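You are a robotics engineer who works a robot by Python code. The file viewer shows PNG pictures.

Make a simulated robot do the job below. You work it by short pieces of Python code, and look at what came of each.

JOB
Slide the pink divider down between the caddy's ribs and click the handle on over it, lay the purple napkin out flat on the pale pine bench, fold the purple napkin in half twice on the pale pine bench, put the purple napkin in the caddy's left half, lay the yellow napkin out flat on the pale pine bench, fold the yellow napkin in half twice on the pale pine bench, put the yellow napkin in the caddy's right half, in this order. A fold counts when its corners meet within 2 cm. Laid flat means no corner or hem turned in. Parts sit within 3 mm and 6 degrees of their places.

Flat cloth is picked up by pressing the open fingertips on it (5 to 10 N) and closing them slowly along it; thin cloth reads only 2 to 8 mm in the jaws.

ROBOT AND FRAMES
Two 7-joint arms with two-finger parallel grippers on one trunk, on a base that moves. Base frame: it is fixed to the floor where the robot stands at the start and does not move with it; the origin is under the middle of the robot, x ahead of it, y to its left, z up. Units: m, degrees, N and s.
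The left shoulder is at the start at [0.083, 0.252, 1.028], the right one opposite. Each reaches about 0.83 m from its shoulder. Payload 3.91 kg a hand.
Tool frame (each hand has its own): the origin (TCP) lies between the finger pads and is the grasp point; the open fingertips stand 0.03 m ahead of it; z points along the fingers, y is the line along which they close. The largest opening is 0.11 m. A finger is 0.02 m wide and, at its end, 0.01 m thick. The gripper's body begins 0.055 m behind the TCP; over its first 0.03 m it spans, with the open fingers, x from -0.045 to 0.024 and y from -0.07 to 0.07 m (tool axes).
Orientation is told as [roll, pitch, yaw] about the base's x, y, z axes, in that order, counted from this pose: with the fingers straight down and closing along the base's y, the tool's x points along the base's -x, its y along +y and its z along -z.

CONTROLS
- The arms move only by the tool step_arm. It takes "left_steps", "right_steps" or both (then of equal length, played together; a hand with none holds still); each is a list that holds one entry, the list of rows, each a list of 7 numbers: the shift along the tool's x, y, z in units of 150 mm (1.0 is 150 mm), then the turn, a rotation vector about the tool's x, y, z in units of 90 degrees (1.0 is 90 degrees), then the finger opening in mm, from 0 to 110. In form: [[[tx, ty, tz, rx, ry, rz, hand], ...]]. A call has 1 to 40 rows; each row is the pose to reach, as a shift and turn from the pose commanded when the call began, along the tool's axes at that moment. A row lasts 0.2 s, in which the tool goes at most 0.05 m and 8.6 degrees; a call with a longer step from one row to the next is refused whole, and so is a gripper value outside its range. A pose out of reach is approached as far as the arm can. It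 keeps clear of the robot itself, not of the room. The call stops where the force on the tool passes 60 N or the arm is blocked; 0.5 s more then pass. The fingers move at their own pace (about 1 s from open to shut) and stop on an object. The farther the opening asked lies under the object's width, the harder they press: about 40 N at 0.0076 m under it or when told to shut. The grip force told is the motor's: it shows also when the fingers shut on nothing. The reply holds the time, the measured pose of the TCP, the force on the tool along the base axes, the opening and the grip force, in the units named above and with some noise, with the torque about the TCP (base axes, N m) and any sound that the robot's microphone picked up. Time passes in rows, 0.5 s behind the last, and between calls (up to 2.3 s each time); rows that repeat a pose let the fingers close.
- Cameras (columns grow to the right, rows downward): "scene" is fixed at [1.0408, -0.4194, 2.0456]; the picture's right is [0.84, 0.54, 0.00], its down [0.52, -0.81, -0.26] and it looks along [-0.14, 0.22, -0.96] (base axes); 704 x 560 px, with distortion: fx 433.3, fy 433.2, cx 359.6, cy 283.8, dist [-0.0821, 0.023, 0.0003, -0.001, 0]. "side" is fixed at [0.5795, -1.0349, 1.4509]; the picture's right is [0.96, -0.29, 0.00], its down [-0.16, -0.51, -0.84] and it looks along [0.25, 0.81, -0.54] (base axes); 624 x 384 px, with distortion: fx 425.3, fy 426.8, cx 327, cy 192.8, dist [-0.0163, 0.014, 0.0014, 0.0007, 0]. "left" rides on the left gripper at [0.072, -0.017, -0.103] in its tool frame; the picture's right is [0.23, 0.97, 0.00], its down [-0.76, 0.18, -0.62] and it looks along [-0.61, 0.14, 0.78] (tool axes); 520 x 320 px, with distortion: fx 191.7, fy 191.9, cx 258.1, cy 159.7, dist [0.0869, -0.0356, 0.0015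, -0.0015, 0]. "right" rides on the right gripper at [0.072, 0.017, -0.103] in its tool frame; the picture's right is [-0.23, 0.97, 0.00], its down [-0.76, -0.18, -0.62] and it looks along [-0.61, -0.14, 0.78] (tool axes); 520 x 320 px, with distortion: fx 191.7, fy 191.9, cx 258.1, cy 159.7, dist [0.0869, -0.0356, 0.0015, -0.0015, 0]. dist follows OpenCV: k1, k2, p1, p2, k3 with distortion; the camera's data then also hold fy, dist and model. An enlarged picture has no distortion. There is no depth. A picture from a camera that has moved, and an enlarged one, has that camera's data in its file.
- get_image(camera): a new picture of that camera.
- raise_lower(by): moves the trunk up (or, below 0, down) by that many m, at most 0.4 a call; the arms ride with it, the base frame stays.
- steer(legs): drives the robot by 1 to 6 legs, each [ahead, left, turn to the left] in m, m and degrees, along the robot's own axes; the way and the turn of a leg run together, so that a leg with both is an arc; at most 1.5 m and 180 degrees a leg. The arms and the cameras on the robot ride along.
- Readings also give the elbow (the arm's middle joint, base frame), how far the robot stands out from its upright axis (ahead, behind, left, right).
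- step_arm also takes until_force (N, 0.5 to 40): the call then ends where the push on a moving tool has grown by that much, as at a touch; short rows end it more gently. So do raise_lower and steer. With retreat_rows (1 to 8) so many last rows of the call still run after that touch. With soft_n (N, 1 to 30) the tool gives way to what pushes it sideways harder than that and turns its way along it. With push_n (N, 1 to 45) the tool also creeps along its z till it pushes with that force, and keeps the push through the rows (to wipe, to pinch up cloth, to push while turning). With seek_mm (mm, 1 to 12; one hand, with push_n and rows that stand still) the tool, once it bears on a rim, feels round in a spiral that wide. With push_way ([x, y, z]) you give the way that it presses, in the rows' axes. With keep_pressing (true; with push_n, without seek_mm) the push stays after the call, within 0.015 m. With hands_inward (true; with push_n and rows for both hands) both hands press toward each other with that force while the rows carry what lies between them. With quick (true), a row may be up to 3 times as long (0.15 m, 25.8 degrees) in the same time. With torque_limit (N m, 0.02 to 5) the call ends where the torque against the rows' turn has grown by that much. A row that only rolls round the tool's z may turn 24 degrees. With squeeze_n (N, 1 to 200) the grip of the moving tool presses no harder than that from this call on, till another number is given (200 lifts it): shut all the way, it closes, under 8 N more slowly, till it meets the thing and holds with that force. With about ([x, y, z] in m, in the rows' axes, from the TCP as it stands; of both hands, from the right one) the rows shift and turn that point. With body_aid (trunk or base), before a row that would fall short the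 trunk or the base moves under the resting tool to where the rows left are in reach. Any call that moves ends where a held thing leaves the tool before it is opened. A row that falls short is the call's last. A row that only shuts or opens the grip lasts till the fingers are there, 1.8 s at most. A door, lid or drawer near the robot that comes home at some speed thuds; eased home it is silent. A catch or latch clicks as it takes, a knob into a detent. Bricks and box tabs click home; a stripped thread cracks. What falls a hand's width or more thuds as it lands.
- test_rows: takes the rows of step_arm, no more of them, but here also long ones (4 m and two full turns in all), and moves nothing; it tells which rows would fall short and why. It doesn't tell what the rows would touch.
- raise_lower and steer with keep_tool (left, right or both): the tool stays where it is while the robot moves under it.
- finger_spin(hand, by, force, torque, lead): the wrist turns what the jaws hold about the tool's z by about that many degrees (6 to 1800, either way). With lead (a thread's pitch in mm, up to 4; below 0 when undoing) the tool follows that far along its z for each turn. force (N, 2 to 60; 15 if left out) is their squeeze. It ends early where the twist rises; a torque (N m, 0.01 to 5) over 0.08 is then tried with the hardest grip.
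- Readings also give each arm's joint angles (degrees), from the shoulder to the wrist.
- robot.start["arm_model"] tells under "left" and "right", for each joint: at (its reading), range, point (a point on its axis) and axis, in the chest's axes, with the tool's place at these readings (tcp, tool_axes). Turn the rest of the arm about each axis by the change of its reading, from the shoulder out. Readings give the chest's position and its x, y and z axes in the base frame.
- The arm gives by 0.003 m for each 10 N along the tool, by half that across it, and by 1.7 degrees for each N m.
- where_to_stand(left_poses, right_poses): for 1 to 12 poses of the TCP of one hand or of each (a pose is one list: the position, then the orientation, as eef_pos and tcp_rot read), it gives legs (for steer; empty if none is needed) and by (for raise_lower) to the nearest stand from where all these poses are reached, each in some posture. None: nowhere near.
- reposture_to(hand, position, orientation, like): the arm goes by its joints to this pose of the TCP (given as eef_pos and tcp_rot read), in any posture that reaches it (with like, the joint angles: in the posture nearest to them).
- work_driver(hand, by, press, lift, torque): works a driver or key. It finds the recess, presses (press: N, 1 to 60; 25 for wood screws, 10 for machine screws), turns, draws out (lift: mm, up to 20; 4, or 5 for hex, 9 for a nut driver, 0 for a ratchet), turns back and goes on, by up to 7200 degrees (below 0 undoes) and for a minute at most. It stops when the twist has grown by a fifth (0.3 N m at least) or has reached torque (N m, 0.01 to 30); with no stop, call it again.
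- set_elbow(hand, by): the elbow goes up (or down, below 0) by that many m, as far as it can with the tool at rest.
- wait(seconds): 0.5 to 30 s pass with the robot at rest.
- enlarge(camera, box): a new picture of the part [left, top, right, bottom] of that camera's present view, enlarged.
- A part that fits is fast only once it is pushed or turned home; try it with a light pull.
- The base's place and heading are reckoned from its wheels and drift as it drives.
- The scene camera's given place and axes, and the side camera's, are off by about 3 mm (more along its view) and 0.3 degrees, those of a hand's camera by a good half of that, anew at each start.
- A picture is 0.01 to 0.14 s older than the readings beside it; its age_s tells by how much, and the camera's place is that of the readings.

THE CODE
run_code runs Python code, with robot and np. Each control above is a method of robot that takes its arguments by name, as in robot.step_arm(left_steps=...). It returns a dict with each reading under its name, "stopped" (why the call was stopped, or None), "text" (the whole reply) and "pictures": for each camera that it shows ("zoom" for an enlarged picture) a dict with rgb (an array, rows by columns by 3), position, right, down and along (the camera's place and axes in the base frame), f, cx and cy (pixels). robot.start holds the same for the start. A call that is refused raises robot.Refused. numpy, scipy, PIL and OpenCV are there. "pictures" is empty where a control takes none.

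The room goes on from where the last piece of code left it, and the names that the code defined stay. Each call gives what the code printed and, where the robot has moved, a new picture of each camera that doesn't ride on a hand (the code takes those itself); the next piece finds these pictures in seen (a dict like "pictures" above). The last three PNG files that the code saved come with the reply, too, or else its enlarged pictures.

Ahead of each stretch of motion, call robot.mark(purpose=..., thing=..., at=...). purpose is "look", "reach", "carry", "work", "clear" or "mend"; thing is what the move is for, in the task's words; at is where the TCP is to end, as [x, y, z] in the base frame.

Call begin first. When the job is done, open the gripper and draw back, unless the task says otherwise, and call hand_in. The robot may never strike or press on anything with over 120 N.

Request:
begin()

```text
The code runs in /workdir/runs/start0.
clock: 0.0
left_eef_pos: [0.4735, 0.2102, 1.0917]
left_tcp_rot: [0.0, 0.0, -0.1]
left_force: [0.0, 0.3, 0.0]
left_moment: [-0.01, 0.0, 0.03]
left_opening: 0.1099
left_finger_force: 0.1
left_joint angles: [147.2, 40.1, -76.0, 97.1, -66.9, 115.2, -115.5]
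left_elbow: [0.3325, 0.444, 1.1406]
right_eef_pos: [0.3399, -0.1309, 1.1137]
right_tcp_rot: [-0.1, -0.1, 0.0]
right_force: [-0.7, -0.2, 0.0]
right_moment: [0.03, 0.02, 0.02]
right_opening: 0.11
right_finger_force: 0.2
right_joint angles: [147.1, 31.4, -61.3, 114.7, -51.8, 115.2, -82.7]
right_elbow: [0.3504, -0.4018, 1.1578]
trunk travel left (down, up): [-0.288, 0.226]
robot x, y, heading: [0.0027, -0.0005, -0.0]
stands out: [0.523, 0.317, 0.518, 0.477]
chest position: [0.0652, 0.0005, 1.038]
chest axes: [[0.8268, 0.0, -0.5625], [0.0, 1.0, 0.0], [0.5625, 0.0, 0.8268]]
at 0 s; pictures: scene, side
```

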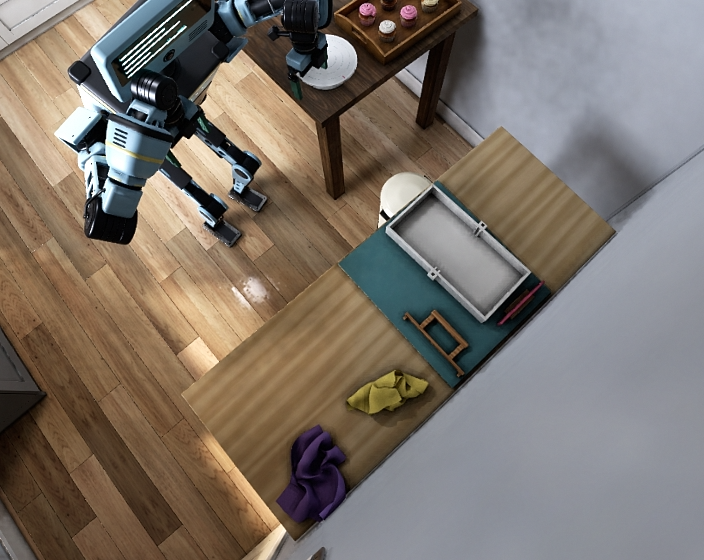

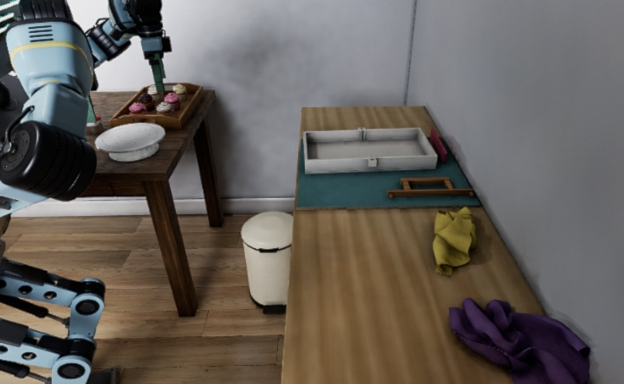

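```python
import numpy as np, cv2, json
from PIL import Image
print(robot.start.keys())
for k,v in robot.start.items():
    if k not in ('pictures','text'): print(k, v)
for c,p in robot.start['pictures'].items():
    print(c,{k:v for k,v in p.items() if k!='rgb'})
z=robot.enlarge(camera='scene',box=[370,160,570,360])
print({k:v for k,v in z['pictures']['zoom'].items() if k!='rgb'}, z['pictures']['zoom']['rgb'].shape)
z2=robot.enlarge(camera='side',box=[290,100,490,230])
z3=robot.enlarge(camera='scene',box=[260,340,460,540])
```

```text
dict_keys(['stopped', 'text', 'clock', 'left_eef_pos', 'left_tcp_rot', 'left_force', 'left_moment', 'left_opening', 'left_finger_force', 'left_joint angles', 'left_elbow', 'right_eef_pos', 'right_tcp_rot', 'right_force', 'right_moment', 'right_opening', 'right_finger_force', 'right_joint angles', 'right_elbow', 'trunk travel left (down, up)', 'robot x, y, heading', 'stands out', 'chest position', 'chest axes', 'pictures', 'arm_model'])
stopped None
clock 0.0
left_eef_pos [0.4735, 0.2102, 1.0917]
left_tcp_rot [0.0, 0.0, -0.1]
left_force [0.0, 0.3, 0.0]
left_moment [-0.01, 0.0, 0.03]
left_opening 0.1099
left_finger_force 0.1
left_joint angles [147.2, 40.1, -76.0, 97.1, -66.9, 115.2, -115.5]
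left_elbow [0.3325, 0.444, 1.1406]
right_eef_pos [0.3399, -0.1309, 1.1137]
right_tcp_rot [-0.1, -0.1, 0.0]
right_force [-0.7, -0.2, 0.0]
right_moment [0.03, 0.02, 0.02]
right_opening 0.11
right_finger_force 0.2
right_joint angles [147.1, 31.4, -61.3, 114.7, -51.8, 115.2, -82.7]
right_elbow [0.3504, -0.4018, 1.1578]
trunk travel left (down, up) [-0.288, 0.226]
robot x, y, heading [0.0027, -0.0005, -0.0]
stands out [0.523, 0.317, 0.518, 0.477]
chest position [0.0652, 0.0005, 1.038]
chest axes [[0.8268, 0.0, -0.5625], [0.0, 1.0, 0.0], [0.5625, 0.0, 0.8268]]
arm_model {'left': {'at': [147.23, 40.11, -76.02, 97.15, -66.91, 115.16, -115.48], 'range': [[-66.0, 170.0], [-23.0, 147.0], [-147.0, 147.0], [2.0, 144.0], [-164.0, 164.0], [-115.0, 115.0], [-172.0, 172.0]], 'point': [[0.02, 0.182, 0.0], [0.02, 0.252, 0.0], [0.0613, 0.3163, 0.0642], [0.1618, 0.4441, 0.2337], [0.1828, 0.3803, 0.3115], [0.2001, 0.2097, 0.4308], [0.231, 0.2096, 0.3853]], 'axis': [[0.0, -1.0, 0.0], [-0.8408, 0.0, 0.5413], [-0.414, -0.6442, -0.6431], [0.9002, -0.1848, -0.3944], [-0.0827, 0.8166, -0.5712], [0.7464, 0.4305, 0.5074], [-0.5625, 0.0008, 0.8268]], 'slides': [False, False, False, False, False, False, False], 'tcp': [0.3069, 0.2095, 0.2737], 'tool_axes': [[-0.8268, -0.0003, -0.5625], [0.0002, 1.0, -0.0008], [0.5625, -0.0008, -0.8268]]}, 'right': {'at': [147.1, 31.4, -61.33, 114.67, -51.85, 115.16, -82.72], 'range': [[-66.0, 170.0], [-23.0, 147.0], [-147.0, 147.0], [2.0, 144.0], [-164.0, 164.0], [-115.0, 115.0], [-172.0, 172.0]], 'point': [[0.02, -0.182, 0.0], [0.02, -0.252, 0.0], [0.0663, -0.304, 0.0715], [0.1697, -0.4029, 0.2578], [0.1475, -0.3195, 0.3136], [0.0778, -0.1319, 0.3735], [0.1088, -0.1319, 0.328]], 'axis': [[0.0, -1.0, 0.0], [0.8396, 0.0, -0.5432], [0.4636, -0.521, 0.7166], [-0.8724, -0.4095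, 0.2667], [-0.334, 0.898, 0.2865], [-0.8196, -0.1265, -0.5589], [0.5634, -0.0003, -0.8262]], 'slides': [False, False, False, False, False, False, False], 'tcp': [0.1848, -0.1319, 0.2165], 'tool_axes': [[-0.8262, 0.0002, -0.5634], [0.0004, 1.0, -0.0001], [0.5634, -0.0003, -0.8262]]}}
scene {'position': array([ 1.0408, -0.4194,  2.0456]), 'right': array([0.843 , 0.5379, 0.    ]), 'down': array([ 0.5189, -0.8133, -0.2634]), 'along': array([-0.1417,  0.2221, -0.9647]), 'f': 433.3, 'cx': 359.6, 'cy': 283.8, 'fy': 433.2, 'dist': array([-0.0821,  0.023 ,  0.0003, -0.001 ,  0.    ]), 'model': 'radial', 'age_s': 0.02}
right {'position': array([ 0.2668, -0.1149,  1.2166]), 'right': array([2.269e-01, 9.739e-01, 7.000e-04]), 'down': array([ 0.7608, -0.1777,  0.6242]), 'along': array([ 0.608 , -0.1411, -0.7812]), 'f': 191.7, 'cx': 258.1, 'cy': 159.7, 'fy': 191.9, 'dist': array([ 0.0869, -0.0356,  0.0015, -0.0015,  0.    ]), 'model': 'radial', 'age_s': 0.025}
left {'position': array([0.4009, 0.193 , 1.1964]), 'right': array([-2.278e-01,  9.737e-01, -8.000e-04]), 'down': array([0.7616, 0.1788, 0.6228]), 'along': array([ 0.6066,  0.1412, -0.7824]), 'f': 191.7, 'cx': 258.1, 'cy': 159.7, 'fy': 191.9, 'dist': array([ 0.0869, -0.0356,  0.0015, -0.0015,  0.    ]), 'model': 'radial', 'age_s': 0.023}
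side {'position': array([ 0.5795, -1.0349,  1.4509]), 'right': array([ 0.9565, -0.2918,  0.    ]), 'down': array([-0.157 , -0.5145, -0.843 ]), 'along': array([ 0.246 ,  0.8063, -0.5379]), 'f': 425.3, 'cx': 327.0, 'cy': 192.8, 'fy': 426.8, 'dist': array([-0.0163,  0.014 ,  0.0014,  0.0007,  0.    ]), 'model': 'radial', 'age_s': 0.029}
{'position': array([ 1.0408, -0.4194,  2.0456]), 'right': array([0.843 , 0.5379, 0.    ]), 'down': array([ 0.5189, -0.8133, -0.2634]), 'along': array([-0.1417,  0.2221, -0.9647]), 'f': 1189.6, 'cx': 40.9, 'cy': 349.3, 'age_s': 0.02} (563, 704, 3)
at 0 s; pictures: 002_zoom.png, 003_zoom.png, 004_zoom.png
```

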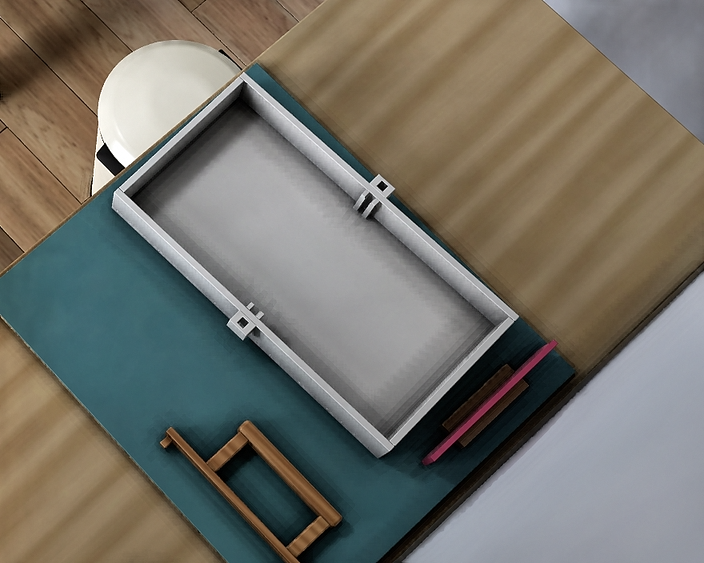

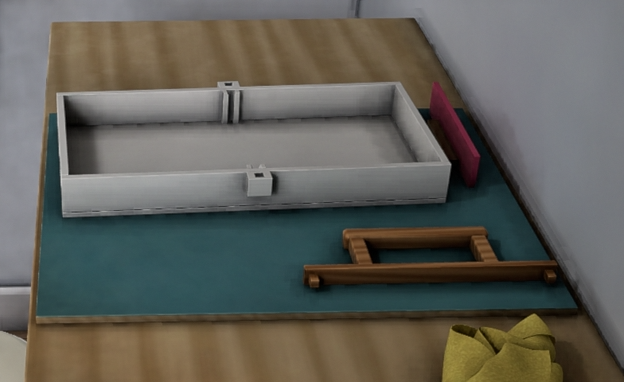

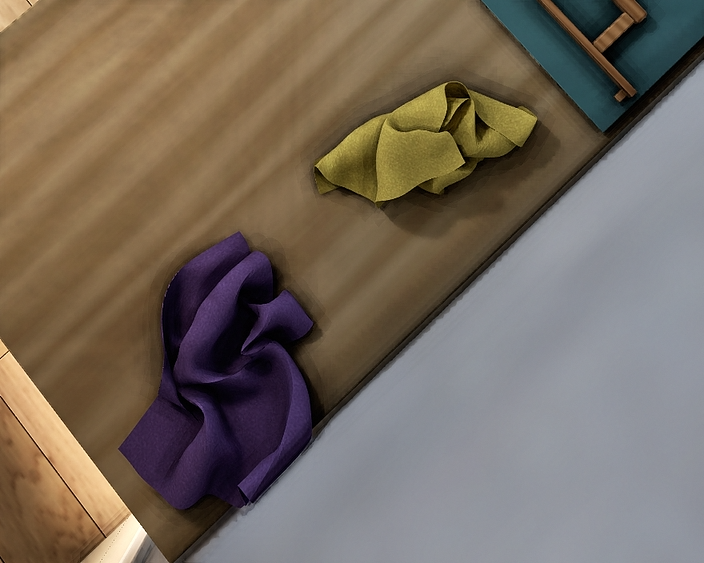

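```python
from scipy.spatial.transform import Rotation as Rot
def ray(p,u,v):
    fy=p.get('fy',p['f'])
    if 'dist' in p and p['dist'] is not None:
        K=np.array([[p['f'],0,p['cx']],[0,fy,p['cy']],[0,0,1.]])
        x,y=cv2.undistortPointsIter(np.array([[[u,v]]],float),K,np.array(p['dist'],float),None,None,(3,100,1e-9))[0,0]
    else:
        x=(u-p['cx'])/p['f']; y=(v-p['cy'])/fy
    d=np.array(p['along'])+x*np.array(p['right'])+y*np.array(p['down'])
    return np.array(p['position'],float),d/np.linalg.norm(d)
def onz(p,u,v,z):
    o,d=ray(p,u,v); return o+d*(z-o[2])/d[2]
def tri(*obs):
    A=np.zeros((3,3));b=np.zeros(3);R=[]
    for p,u,v in obs:
        o,d=ray(p,u,v);M=np.eye(3)-np.outer(d,d);A+=M;b+=M@o;R.append((o,M))
    X=np.linalg.solve(A,b)
    return X,[round(float(np.linalg.norm(M@(X-o)))*1000,1) for o,M in R]
def proj(p,X):
    X=np.atleast_2d(np.array(X,float))-np.array(p['position'])
    zc=X@np.array(p['along']); x=X@np.array(p['right'])/zc; y=X@np.array(p['down'])/zc
    if 'dist' in p and p['dist'] is not None:
        k1,k2,p1,p2,k3=p['dist'];r2=x*x+y*y;s=1+k1*r2+k2*r2*r2+k3*r2**3
        x,y=x*s+2*p1*x*y+p2*(r2+2*x*x), y*s+p1*(r2+2*y*y)+2*p2*x*y
    return np.stack([x*p['f']+p['cx'],y*p.get('fy',p['f'])+p['cy']],-1)
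def save(name,a,scale=1):
    if scale!=1: a=cv2.resize(a,None,fx=scale,fy=scale,interpolation=cv2.INTER_CUBIC)
    Image.fromarray(np.ascontiguousarray(a)).save(name)
def zoom(cam,box):
    return robot.enlarge(camera=cam,box=[int(b) for b in box])['pictures']['zoom']
Z1=z['pictures']['zoom'];Z2=z2['pictures']['zoom'];Z3=z3['pictures']['zoom']
np.set_printoptions(precision=4,suppress=True,linewidth=160)
for n,a,b in [('near-left',(113,194),(61,177)),('near-right',(391,446),(450,163)),('far-right',(519,318),(400,82)),('far-left',(244,73),(56,93)),('sock near',(243,323),(259,175)),('sock far',(382,186),(228,84)),('div a',(425,462),(479,157)),('div b',(555,343),(435,83)),('mat a',(0,277),(36,316)),('mat far-left',(256,63),(49,113))]:
    print(n,tri((Z1,*a),(Z2,*b)))
S=robot.start['pictures']['scene'];D=robot.start['pictures']['side']
print('bench far-left',tri((S,502,126),(D,302,107)));print('bench far-right',tri((S,617,233),(D,425,106)))
Za=zoom('scene',[395,295,485,385]);Zb=zoom('side',[380,165,484,215]);Zc=zoom('scene',[480,265,560,335])
```

```text
near-left (array([0.8393, 0.0404, 0.86  ]), [0.3, 0.3])
near-right (array([ 1.2227, -0.044 ,  0.8602]), [4.1, 4.1])
far-right (array([1.2687, 0.148 , 0.8617]), [1.4, 1.4])
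far-left (array([0.8854, 0.2416, 0.8578]), [0.1, 0.1])
sock near (array([ 1.0299, -0.01  ,  0.8586]), [1.7, 1.7])
sock far (array([1.0785, 0.2027, 0.8606]), [1.1, 1.1])
div a (array([ 1.2592, -0.0395,  0.8592]), [3.7, 3.7])
div b (array([1.3138, 0.1467, 0.8552]), [1.5, 1.5])
mat a (array([ 0.7768, -0.0861,  0.7888]), [4.1, 4.1])
mat far-left (array([0.8856, 0.2841, 0.8139]), [0.9, 0.9])
bench far-left (array([0.9669, 0.5886, 0.8062]), [0.1, 0.1])
bench far-right (array([1.4535, 0.4423, 0.8098]), [0.8, 0.8])
at 0 s; pictures: 005_zoom.png, 006_zoom.png, 007_zoom.png
```

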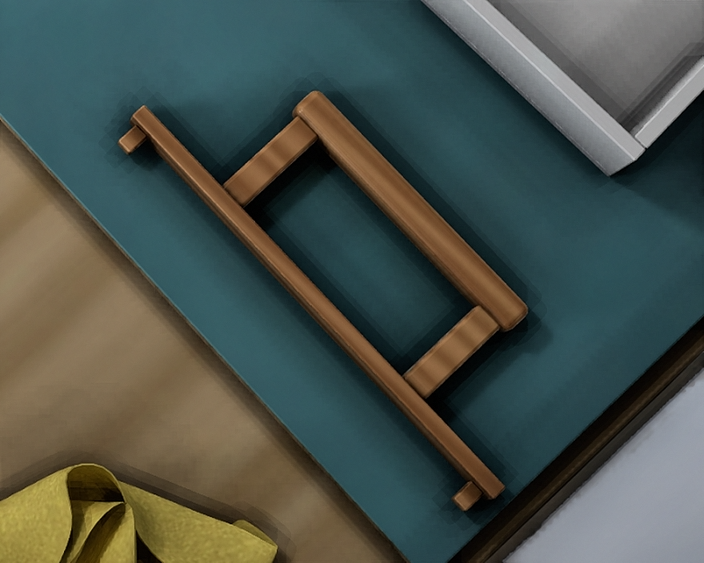

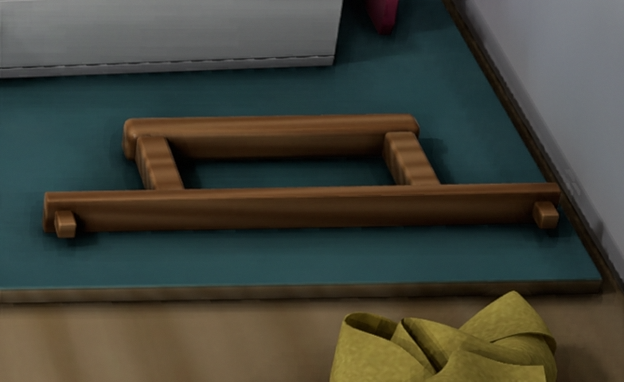

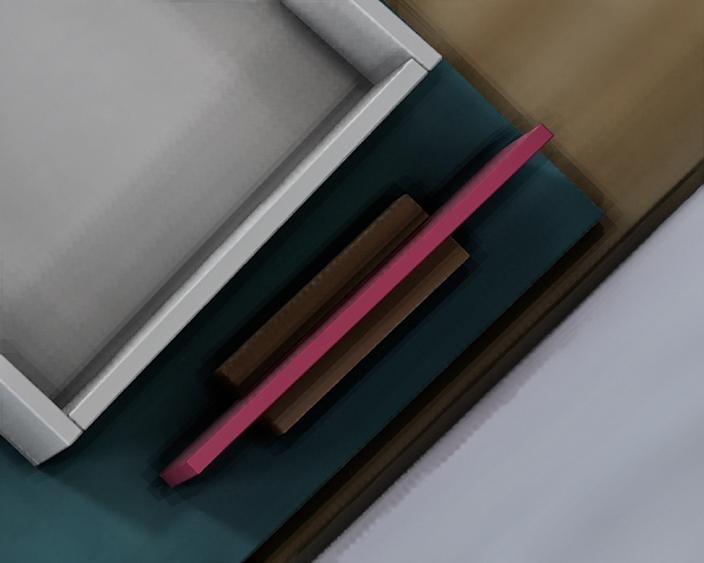

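```python
Zd=zoom('scene',[414,255,454,293]);Ze=zoom('scene',[460,208,500,246]);Zf=zoom('side',[340,120,400,172])
for p in (Zd,Ze,Zf): print(p['f'],p['cx'],p['cy'],p['rgb'].shape)
```

```text
6329.1 -739.3 425.5 (563, 704, 3)
6300.5 -1415.5 1116.1 (563, 704, 3)
3127.4 -4.5 534.4 (382, 624, 3)
at 0 s; pictures: 008_zoom.png, 009_zoom.png, 010_zoom.png
```

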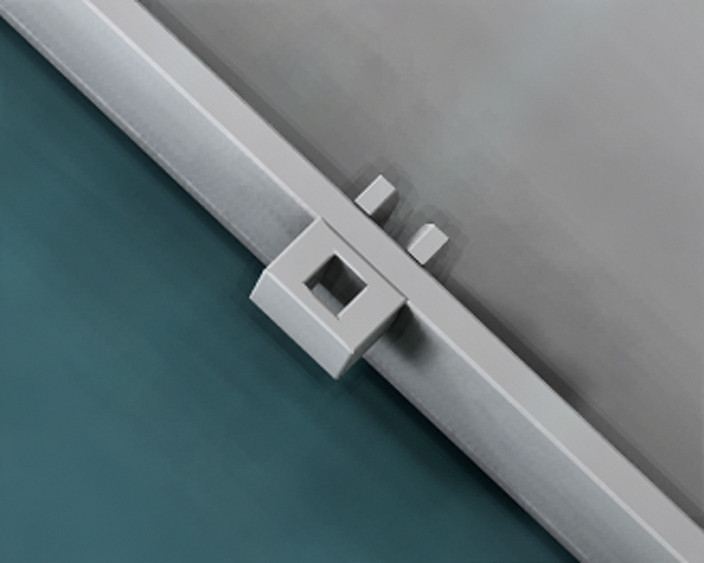

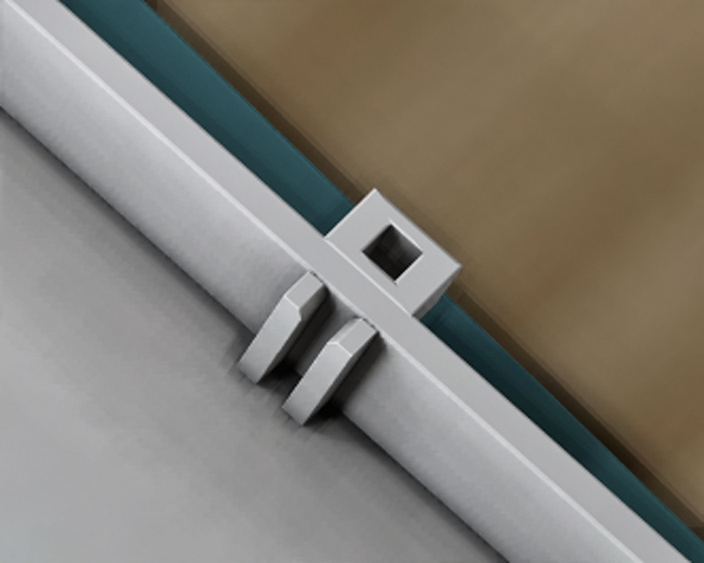

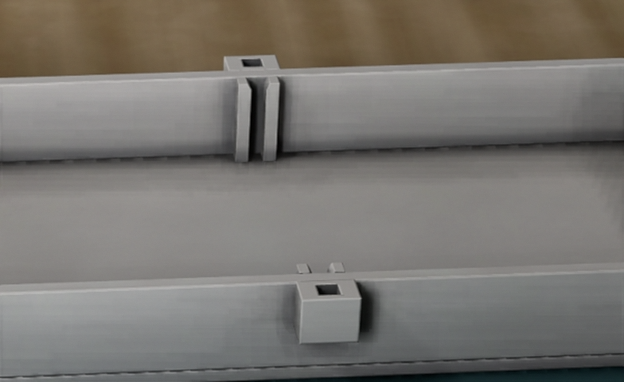

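```python
def show(n,r): print(n,r[0],r[1])
show('sockN',tri((Zd,335.5,285),(Zf,328,289.5)))
show('sockF',tri((Ze,392,253),(Zf,252,62.5)))
show('sockN c1',tri((Zd,266,268),(Zf,301,299)))
show('sockN c2',tri((Zd,353,349),(Zf,361,297)))
show('sockN c1b',tri((Zd,250,297),(Zf,300,344)))
show('sockN c2b',tri((Zd,336,378),(Zf,359,341)))
show('sockF c1',tri((Ze,374,189),(Zf,224,56.5)))
show('sockF c2',tri((Ze,461,267),(Zf,274,55)))
show('ribF bottom L',tri((Ze,239,365),(Zf,235,162)))
show('ribF bottom R',tri((Ze,301,425),(Zf,275,160.5)))
for n,p,pts in [('N hole',Zd,[(335,253),(367,284),(336,316),(304,285)]),('F hole',Ze,[(391,223),(423,252),(394,282),(362,252)]),('N ribs',Zd,[(380,174),(392,185),(368,213),(355,201),(433,224),(447,237),(423,264),(410,252)]),('F ribs',Ze,[(309,271),(322,281),(298,309),(285,298),(365,318),(377,331),(353,357),(340,345)])]:
    print(n,[onz(p,*q,0.860)[:2] for q in pts])
# handle
show('peg1 tip',tri((Za,125,146),(Zb,67,225)))
show('peg2 tip',tri((Za,460,502),(Zb,550,215)))
show('bar c1',tri((Za,133,116),(Zb,44,197)))
show('bar c2',tri((Za,493,495),(Zb,560,189)))
show('grip c1',tri((Za,314,92),(Zb,126,119)))
show('grip c2',tri((Za,527,308),(Zb,414,115)))
# divider
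Zg=zoom('side',[415,120,465,170])
Zh=zoom('scene',[165,370,225,420])
Zi=zoom('scene',[325,245,365,285])
```

```text
sockN [ 1.0299 -0.0101  0.8588] [1.8, 1.8]
sockF [1.079  0.2024 0.8606] [1.3, 1.3]
sockN c1 [ 1.0167 -0.0143  0.8587] [1.8, 1.8]
sockN c2 [ 1.0397 -0.0198  0.8589] [2.3, 2.3]
sockN c1b [ 1.0169 -0.0145  0.8383] [2.2, 2.2]
sockN c2b [ 1.0399 -0.0202  0.8391] [2.4, 2.4]
sockF c1 [1.0693 0.2129 0.8604] [1.3, 1.3]
sockF c2 [1.092  0.2074 0.8604] [1.1, 1.1]
ribF bottom L [1.0654 0.184  0.8206] [1.4, 1.4]
ribF bottom R [1.0828 0.1787 0.8214] [1.6, 1.6]
N hole [array([ 1.025 , -0.0039]), array([ 1.0334, -0.006 ]), array([ 1.0316, -0.0149]), array([ 1.0232, -0.0128])]
F hole [array([1.0746, 0.2091]), array([1.0831, 0.207 ]), array([1.0812, 0.1981]), array([1.0727, 0.2003])]
N ribs [array([1.0244, 0.0149]), array([1.0275, 0.0142]), array([1.0264, 0.0067]), array([1.023 , 0.0074]), array([1.0382, 0.0116]), array([1.0419, 0.0107]), array([1.0406, 0.0034]), array([1.0373, 0.0042])]
F ribs [array([1.0656, 0.1909]), array([1.0689, 0.1904]), array([1.0677, 0.1824]), array([1.0643, 0.1831]), array([1.08 , 0.188]), array([1.0834, 0.1868]), array([1.082 , 0.1792]), array([1.0785, 0.1801])]
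peg1 tip [ 1.0263 -0.1585  0.8245] [2.5, 2.5]
peg2 tip [ 1.2362 -0.2178  0.8271] [3.9, 3.9]
bar c1 [ 1.0213 -0.1455  0.8322] [1.4, 1.4]
bar c2 [ 1.2461 -0.2084  0.8335] [4.0, 4.0]
grip c1 [ 1.0869 -0.0912  0.8317] [2.3, 2.3]
grip c2 [ 1.2194 -0.1269  0.8316] [4.1, 4.1]
at 0 s; pictures: 011_zoom.png, 012_zoom.png, 013_zoom.png
```

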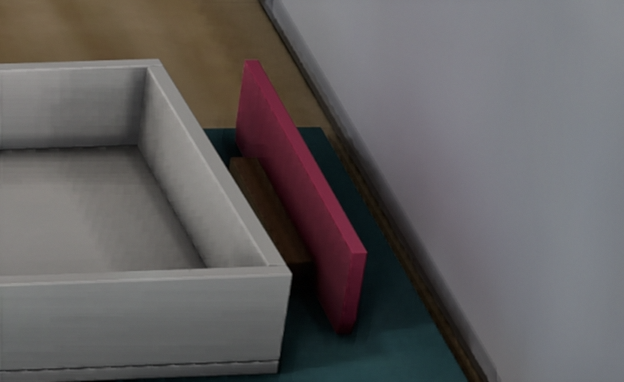

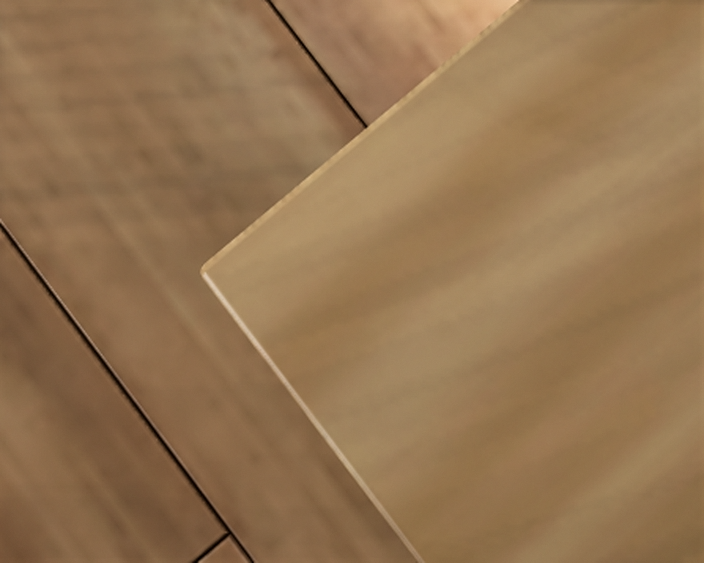

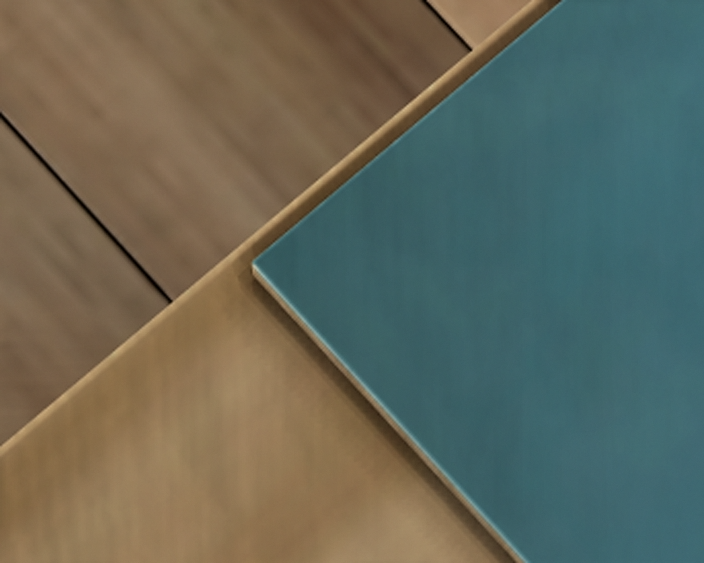

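```python
show('mat corner',tri((Zi,253,263),(Z2,36,316)))
show('div top near',tri((Zc,195,468),(Zg,359,253)))
show('div top far',tri((Zc,548,129),(Zg,251,61)))
show('div bot near',tri((Zc,167,481),(Zg,343,333)))
show('stand near',tri((Zc,222,375),(Zg,292,265)))
show('stand far',tri((Zc,408,195),(Zg,230,158)))
show('caddy nr top',tri((Zc,82,431),(Zg,291,274)))
show('caddy nr bot',tri((Zc,36,465),(Zg,278,373)))
show('caddy fr top',tri((Zc,441,59),(Zg,158,59)))
show('mat far right',tri((Zc,603,212),(Zg,322,127)))
ZB=0.807
c_nr=onz(Zh,201,269,ZB); c_nl=onz(S,502,126,ZB); c_fl=onz(S,617,233,ZB); c_fr=onz(Z3,170,563,ZB)
print(c_nr,c_nl,c_fl,c_fr)
d=c_nl-c_nr; print(np.degrees(np.arctan2(d[1],d[0]))-90,np.linalg.norm(d))
TH=np.arctan2(d[1],d[0])-np.pi/2
def Rz(a): 
    return Rot.from_euler('z',a).as_matrix()
RB=Rz(TH); OB=np.array([c_nr[0],c_nr[1],0])
def B2W(p): return OB+RB@np.array(p,float)
def W2B(p): return RB.T@(np.array(p,float)-OB)
def topview(p,z,u0,u1,v0,v1,res=0.002,grid=0.1):
    # picture: up = +u (to the wall), left = +v
    vs=np.arange(v1,v0,-res); us=np.arange(u1,u0,-res)
    V,U=np.meshgrid(vs,us)
    X=np.stack([U,V,np.full_like(U,z)],-1).reshape(-1,3)@RB.T+OB
    px=proj(p,X).astype(np.float32).reshape(len(us),len(vs),2)
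    im=cv2.remap(p['rgb'],px[...,0],px[...,1],cv2.INTER_CUBIC)
    if grid:
        ov=im.copy()
        for u in np.arange(np.ceil(u0/grid)*grid,u1,grid):
            r=int(round((u1-u)/res)); cv2.line(ov,(0,r),(im.shape[1],r),(255,255,255),1)
        for v in np.arange(np.ceil(v0/grid)*grid,v1,grid):
            c=int(round((v1-v)/res)); cv2.line(ov,(c,0),(c,im.shape[0]),(255,255,255),1)
        im=cv2.addWeighted(ov,0.25,im,0.75,0)
        for u in np.arange(np.ceil(u0/grid)*grid,u1,grid):
            r=int(round((u1-u)/res)); cv2.putText(im,'%.2f'%u,(2,r-2),0,0.4,(255,255,0),1)
        for v in np.arange(np.ceil(v0/grid)*grid,v1,grid):
            c=int(round((v1-v)/res)); cv2.putText(im,'%.2f'%v,(c+2,12),0,0.4,(255,255,0),1)
    return im
save('top.png',topview(S,ZB,-0.4,0.65,-0.1,1.5,0.0016))
for n,P in [('c_fl',c_fl),('c_fr',c_fr),('sockN',[1.0283,-0.0094,.86]),('sockF',[1.0779,0.2036,.86]),('divA',[1.2592,-0.0395,.86]),('divB',[1.3138,0.1467,.86]),('robot',[0,0,0]),('gripc1',[ 1.0869,-0.0912,0.8317]),('gripc2',[1.2194,-0.1269,0.8316]),('peg1',[1.0263,-0.1585,0.8245]),('peg2',[1.2362,-0.2178,0.8271])]: print(n,W2B(P))
```

```text
mat corner [ 0.7725 -0.1177  0.8095] [1.6, 1.6]
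div top near [ 1.2649 -0.03    0.8542] [2.3, 2.3]
div top far [1.3146 0.1485 0.8552] [2.1, 2.1]
div bot near [ 1.2656 -0.0273  0.8163] [2.2, 2.2]
stand near [1.2629 0.0139 0.8275] [3.0, 3.0]
stand far [1.2883 0.1113 0.828 ] [1.8, 1.8]
caddy nr top [ 1.2259 -0.0414  0.8567] [3.8, 3.8]
caddy nr bot [ 1.2235 -0.0481  0.8159] [3.1, 3.1]
caddy fr top [1.2684 0.1486 0.862 ] [1.5, 1.5]
mat far right [1.3551 0.148  0.8177] [3.0, 3.0]
[ 0.6085 -0.6754  0.807 ] [0.9669 0.588  0.807 ] [1.4551 0.4438 0.807 ] [ 1.0908 -0.8122  0.807 ]
-15.837022510781054 1.3132560201814192
c_fl [0.509  1.3077 0.807 ]
c_fr [ 0.5013 -0.      0.807 ]
sockN [0.2221 0.7552 0.86  ]
sockF [0.2117 0.9737 0.86  ]
divA [0.4524 0.7893 0.86  ]
divB [0.4542 0.9833 0.86  ]
robot [-0.7697  0.4837  0.    ]
gripc1 [0.3008 0.6925 0.8317]
gripc2 [0.438  0.6943 0.8316]
peg1 [0.2609 0.6113 0.8245]
peg2 [0.479  0.6115 0.8271]
at 0 s; pictures: top.png
```

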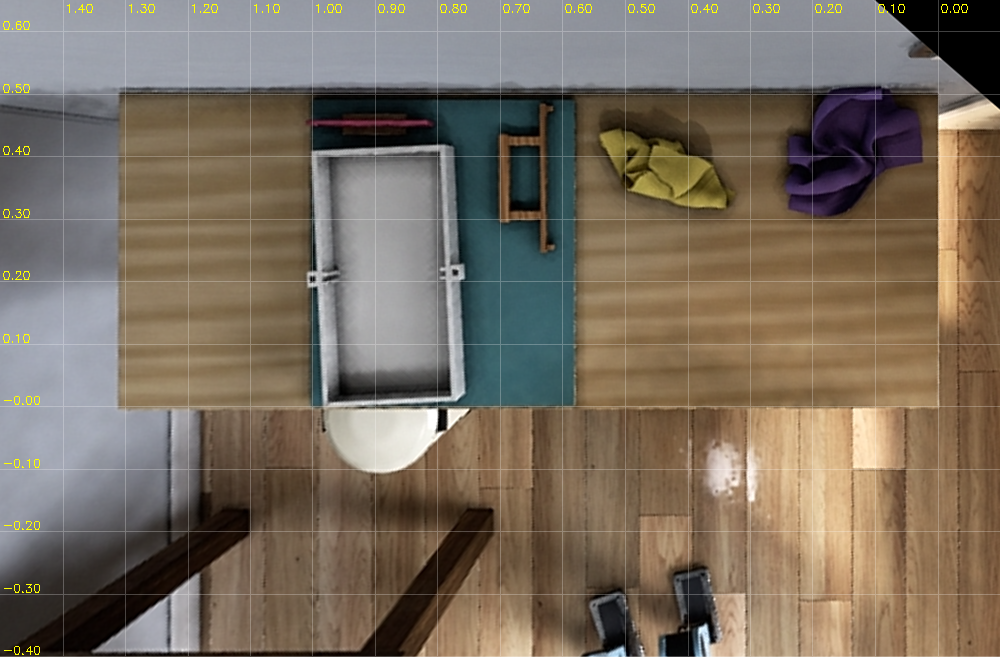

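```python
a=zoom('side',[70,0,210,135]); Zj=a
b=zoom('scene',[250,0,370,110]); Zk=b
L=robot.get_image(camera='left')['pictures']['left'];Rr=robot.get_image(camera='right')['pictures']['right']
save('hands.png',np.vstack([L['rgb'],Rr['rgb']]),1.6)
save('a.png',a['rgb'],1.5);save('b.png',b['rgb'],1.3)
```

```text
at 0 s; pictures: hands.png, a.png, b.png
```

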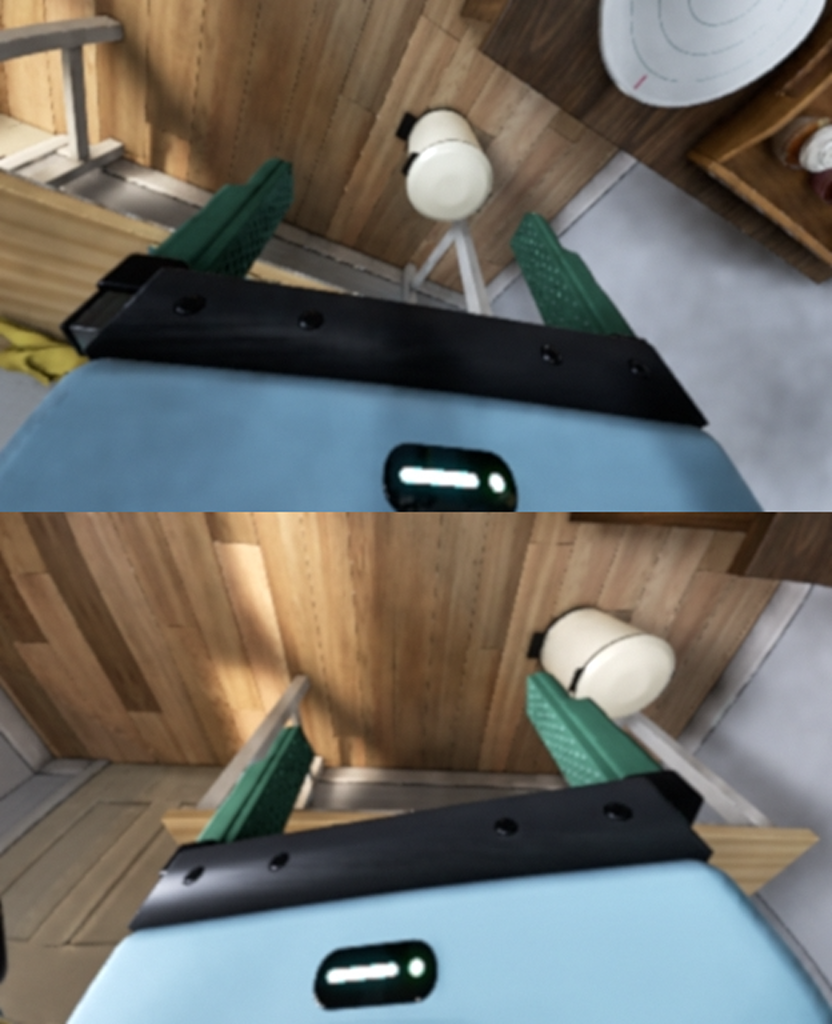

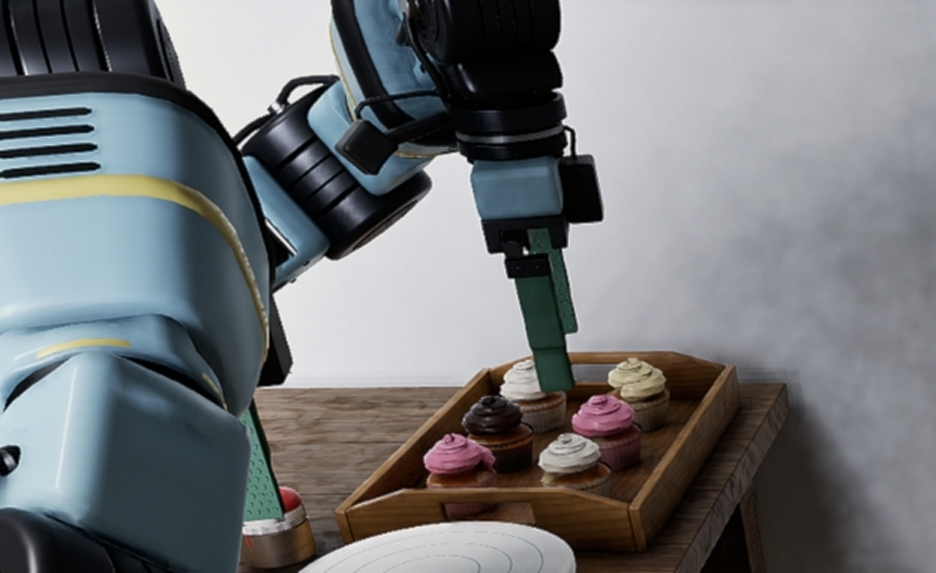

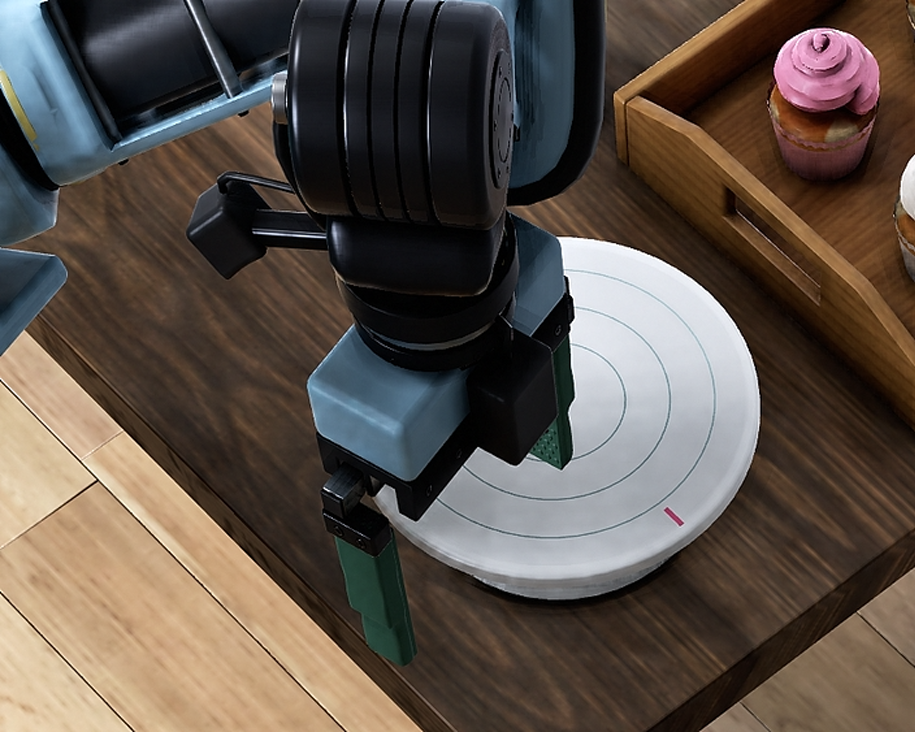

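```python
R0=np.diag([-1.,1,-1])
def rpy2R(rpy): return Rot.from_euler('xyz',rpy,degrees=True).as_matrix()@R0
def R2rpy(R): return Rot.from_matrix(R@R0.T).as_euler('xyz',degrees=True)
st=robot.start
Pl=np.array(st['left_eef_pos']);Rl=rpy2R(st['left_tcp_rot'])
for n,b_,a_ in [('blue br',(409,483),(562,213)),('blue bl',(318,433),(481,219)),('rail br',(416,520),(568,248)),('tip',(408,664),(574,389)),('cam',(228,235),(365,147)),('top of blue r',(410,430),(556,175)),('top blue l',(308,385),(472,182))]:
    X,e=tri((Zk,b_[0]/1.3,b_[1]/1.3),(Zj,a_[0]/1.5,a_[1]/1.5)); print(n,Rl.T@(X-Pl),e)
# hand camera: rail ends on the plane x=+0.024 of the tool
for cam,p,pts in [('left',L,[(707,427),(652,339),(160,270),(88,358)]),('right',Rr,[(711,862-512),(662,772-512),(185,846-512),(133,929-512)])]:
    P=np.array(st[cam+'_eef_pos']);R=rpy2R(st[cam+'_tcp_rot'])
    for q in pts:
        o,d=ray(p,q[0]/1.6,q[1]/1.6);o=R.T@(o-P);d=R.T@d
        print(cam,o+d*(0.024-o[0])/d[0], o+d*(0.02-o[0])/d[0])
Zl=zoom('scene',[560,120,704,260]);Zm=zoom('side',[360,0,520,140])
save('a.png',Zl['rgb']);save('b.png',Zm['rgb'])
Zn=zoom('scene',[240,470,350,560]);save('c.png',Zn['rgb'])
```

```text
blue br [-0.0255 -0.0472 -0.0805] [0.6, 0.6]
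blue bl [ 0.0203 -0.0458 -0.0793] [1.7, 1.7]
rail br [-0.0248 -0.0461 -0.0592] [0.6, 0.6]
tip [-0.0116 -0.0529  0.0271] [0.7, 0.7]
cam [ 0.0784 -0.0141 -0.1177] [2.5, 2.5]
top of blue r [-0.0257 -0.0413 -0.1019] [0.1, 0.1]
top blue l [ 0.0213 -0.0442 -0.101 ] [1.1, 1.1]
left [ 0.024   0.0511 -0.0772] [ 0.02    0.0567 -0.0749]
left [ 0.024   0.0533 -0.057 ] [ 0.02    0.0591 -0.0531]
left [ 0.024  -0.0539 -0.0601] [ 0.02   -0.0569 -0.0564]
left [ 0.024  -0.0524 -0.0782] [ 0.02   -0.0552 -0.0761]
right [ 0.024   0.0493 -0.0749] [ 0.02    0.0521 -0.0726]
right [ 0.024   0.0541 -0.0555] [ 0.02    0.0572 -0.0516]
right [ 0.024  -0.0522 -0.0541] [ 0.02   -0.0578 -0.0501]
right [ 0.024  -0.0505 -0.0736] [ 0.02   -0.0559 -0.0712]
at 0 s; pictures: a.png, b.png, c.png
```

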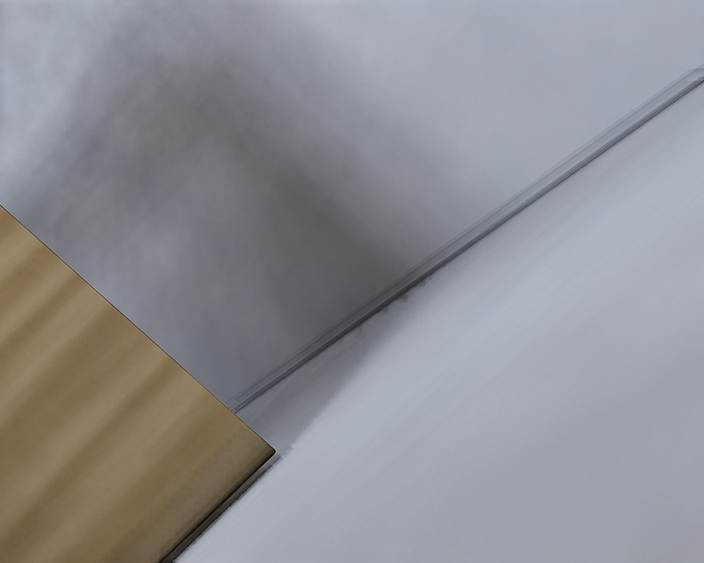

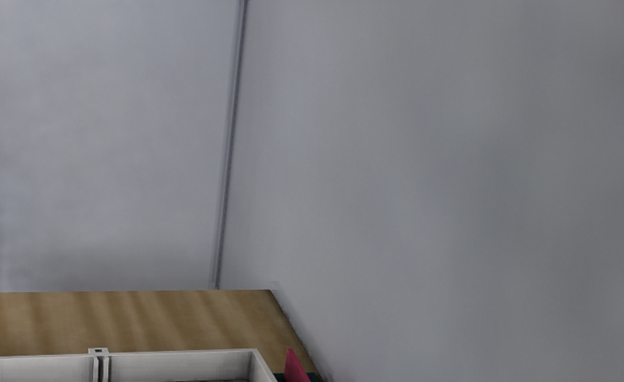

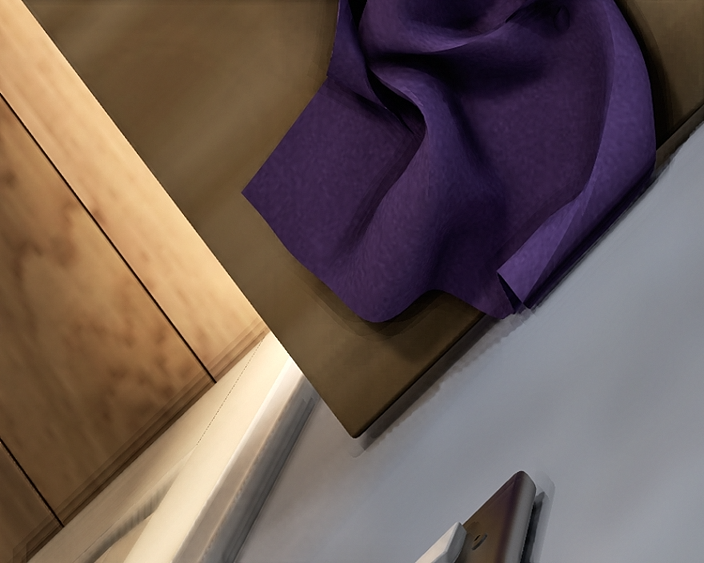

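```python
def vline(p,q):
    o,d=ray(p,*q); return o[:2],d[:2]/np.linalg.norm(d[:2])
def isect(a,b):
    t=np.linalg.solve(np.stack([a[1],-b[1]],1),b[0]-a[0]); return a[0]+t[0]*a[1]
for q1,q2 in [((240,410),(217,287)),((700,80),(245,5))]:
    X=isect(vline(Zl,q1),vline(Zm,q2)); print('room corner',X,W2B([*X,0]))
print('bench far corners',W2B(onz(Zl,275,452,ZB)),W2B(onz(Zn,356,438,ZB)), tri((Zl,275,452),(Zm,270,289)))
# baseboard seen by the hand cameras
for q in [(320,772-512),(420,772-512),(530,772-512)]:
    print('base',W2B(onz(Rr,q[0]/1.6,q[1]/1.6,0)))
for q in [(130,166),(200,194),(300,233),(400,272)]:
    print('baseL',W2B(onz(L,q[0]/1.6,q[1]/1.6,0)))
X,e=tri((S,406,197),(D,269,228),(L,449/1.6,181/1.6),(Rr,622/1.6,(672-512)/1.6));print('bin top',X,W2B(X),e)
X,e=tri((S,321,124),(D,168,175));print('table corner',X,W2B(X),e)
for q in [(476,9),(243,45)]: print(W2B(onz(S,*q,X[2])))
print('table leg',W2B(onz(S,333,197,0)))
print('bench leg front',W2B(onz(Rr,303/1.6,(678-512)/1.6,0)),W2B(onz(L,458/1.6,224/1.6,0)))
for q in [(241,236),(227,246),(204,226),(266,199),(256,211),(231,192)]: print('foot',onz(S,*q,0.02))
```

```text
room corner [1.5528 0.8022] [0.5052 1.6791 0.    ]
room corner [1.5634 0.8268] [0.5086 1.7057 0.    ]
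bench far corners [0.5039 1.3085 0.807 ] [0.5028 0.0007 0.807 ] (array([1.45  , 0.442 , 0.8114]), [1.3, 1.3])
base [0.5402 0.0217 0.    ]
base [0.5169 0.5305 0.    ]
base [0.4899 1.089  0.    ]
baseL [0.5397 0.0625 0.    ]
baseL [0.54   0.3039 0.    ]
baseL [0.5345 0.7147 0.    ]
baseL [0.5252 1.2337 0.    ]
bin top [0.7525 0.389  0.3626] [-0.152   1.0632  0.3626] [9.9, 13.5, 6.9, 19.6]
table corner [0.425  0.2988 0.7385] [-0.4424  0.8871  0.7385] [4.3, 4.3]
[-0.4577  1.6961  0.7385]
[-0.921   0.8966  0.7385]
table leg [-0.513   0.9427  0.    ]
bench leg front [0.0453 0.0251 0.    ] [0.1342 1.331  0.    ]
foot [ 0.1063 -0.0636  0.02  ]
foot [ 0.0787 -0.1444  0.02  ]
foot [-0.0879 -0.1216  0.02  ]
foot [0.0928 0.1697 0.02  ]
foot [0.0891 0.0876 0.02  ]
foot [-0.0865  0.1048  0.02  ]
at 0 s; pictures: none, as the robot has not moved
```

```python
Zo=zoom('scene',[420,95,500,165]);Zp=zoom('scene',[595,200,635,245]);Zq=zoom('side',[210,185,300,235])
```

```text
at 0 s; pictures: 021_zoom.png, 022_zoom.png, 023_zoom.png
```

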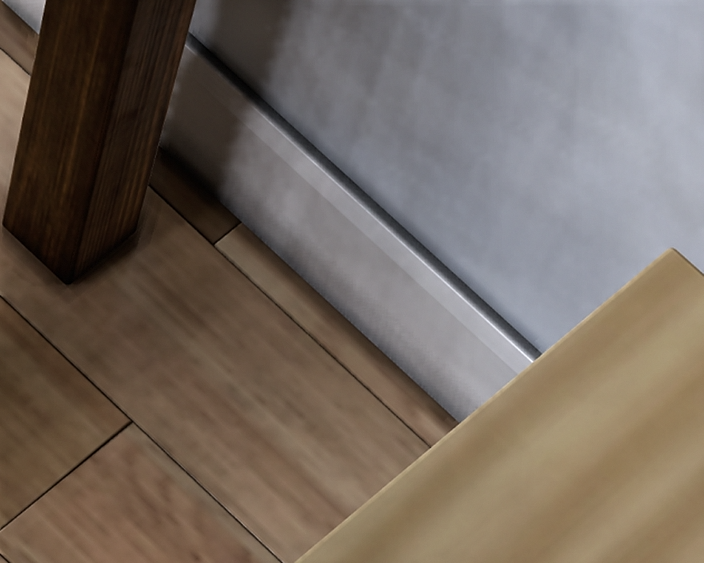

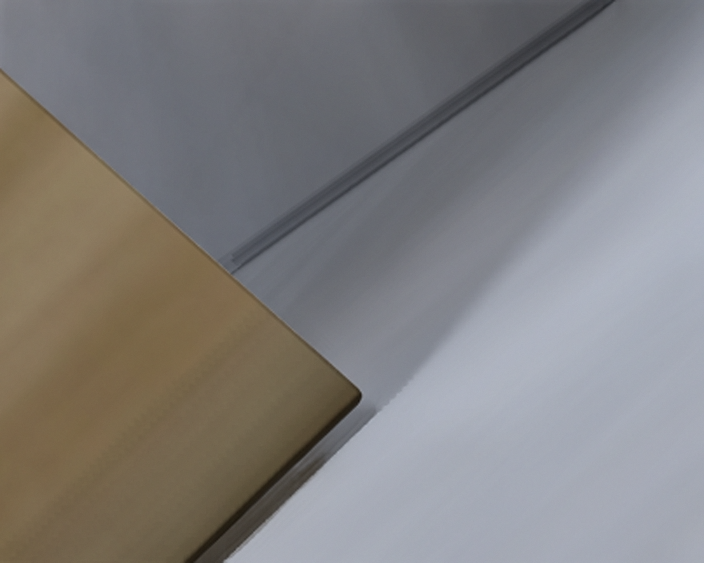

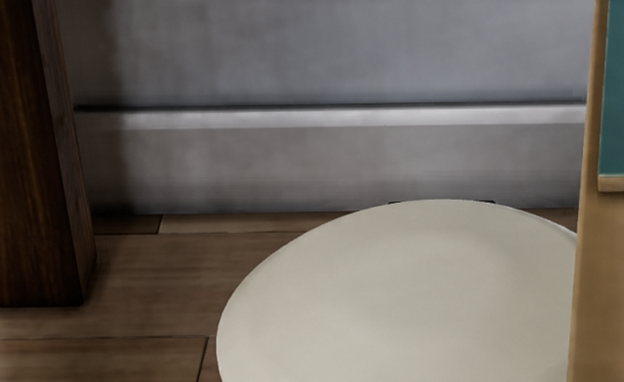

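```python
print(W2B(onz(Zo,240,222,0)),W2B(onz(Zo,459,420,0)),W2B(onz(Zq,162,215,0)),tri((Zo,240,222),(Zq,162,215)))
for vw in (1.72,1.74,1.76):
    out=[]
    for p,q in [(Zp,(232,272)),(Zp,(612,2)),(Zl,(700,82)),(Zm,(219,287)),(Zm,(247,5))]:
        o,d=ray(p,*q);o=W2B(o);d=RB.T@d
        out.append((o+d*(vw-o[1])/d[1]))
    print(vw,out)
print(W2B(onz(Zp,362,398,ZB)))
for q in [(188,463),(202,472),(553,134),(543,124)]: print(W2B(onz(Zc,*q,0.856)))
for q in [(222,372),(408,195),(469,256),(281,435)]: print('stand',W2B(onz(Zc,*q,0.828)))
o,d=ray(Zn,522,472);o=W2B(o);d=RB.T@d;print('thing on wall',o+d*(0.51-o[0])/d[0])
```

```text
[-0.449   1.7121  0.    ] [-0.2323  1.7138  0.    ] [-0.442   1.7049  0.    ] (array([ 0.6459,  1.0963, -0.0054]), [3.4, 3.4])
1.72 [array([0.5089, 1.72  , 0.2717]), array([0.5098, 1.72  , 0.4916]), array([0.5116, 1.72  , 0.9194]), array([0.5177, 1.72  , 0.6556]), array([0.515, 1.72 , 1.147])]
1.74 [array([0.5113, 1.74  , 0.2455]), array([0.5122, 1.74  , 0.4686]), array([0.5141, 1.74  , 0.9028]), array([0.522, 1.74 , 0.648]), array([0.5193, 1.74  , 1.1441])]
1.76 [array([0.5137, 1.76  , 0.2193]), array([0.5146, 1.76  , 0.4457]), array([0.5165, 1.76  , 0.8862]), array([0.5263, 1.76  , 0.6403]), array([0.5236, 1.76  , 1.1411])]
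[0.5044 1.3086 0.807 ]
[0.4502 0.7995 0.856 ]
[0.4557 0.8009 0.856 ]
[0.4548 0.9856 0.856 ]
[0.4499 0.9857 0.856 ]
stand [0.4378 0.8433 0.828 ]
stand [0.4376 0.9429 0.828 ]
stand [0.4681 0.9425 0.828 ]
stand [0.4679 0.8423 0.828 ]
thing on wall [0.51   0.1224 1.1024]
at 0 s; pictures: none, as the robot has not moved
```

```python
for n,q,zz in [('grip tl',(314,92),.833),('grip bl',(295,109),.833),('grip tr',(527,308),.833),('grip br',(510,327),.833),('post1 a',(299,119),.831),('post1 b',(317,137),.831),('post1 c',(224,185),.831),('post1 d',(243,204),.831),('post2 a',(478,306),.831),('post2 b',(498,327),.831),('post2 c',(403,375),.831),('post2 d',(424,397),.831),('bar a',(144,105),.833),('bar b',(133,116),.833),('bar c',(504,486),.833),('bar d',(493,496),.833),('peg1 a',(119,141),.826),('peg1 b',(129,151),.826),('peg1 c',(144,136),.826),('peg2 a',(454,497),.826),('peg2 b',(465,508),.826),('peg2 c',(480,492),.826)]:
    print(n,W2B(onz(Za,*q,zz)))
Zp1=zoom('scene',[262,420,372,530]);Zp2=zoom('side',[440,280,610,384]);Zy1=zoom('scene',[340,350,435,430])
```

```text
grip tl [0.2986 0.6929 0.833 ]
grip bl [0.2985 0.6808 0.833 ]
grip tr [0.4341 0.6954 0.833 ]
grip br [0.435  0.6835 0.833 ]
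post1 a [0.303  0.6794 0.831 ]
post1 b [0.3146 0.6797 0.831 ]
post1 c [0.3023 0.6322 0.831 ]
post1 d [0.3144 0.6327 0.831 ]
post2 a [0.4188 0.68   0.831 ]
post2 b [0.4315 0.68   0.831 ]
post2 c [0.4183 0.6327 0.831 ]
post2 d [0.4315 0.6328 0.831 ]
bar a [0.2508 0.63   0.833 ]
bar b [0.2512 0.6227 0.833 ]
bar c [0.4828 0.6313 0.833 ]
bar d [0.4827 0.6246 0.833 ]
peg1 a [0.2549 0.6112 0.826 ]
peg1 b [0.2614 0.6115 0.826 ]
peg1 c [0.2609 0.6215 0.826 ]
peg2 a [0.4722 0.6127 0.826 ]
peg2 b [0.4789 0.613  0.826 ]
peg2 c [0.4784 0.623  0.826 ]
at 0 s; pictures: 024_zoom.png, 025_zoom.png, 026_zoom.png
```

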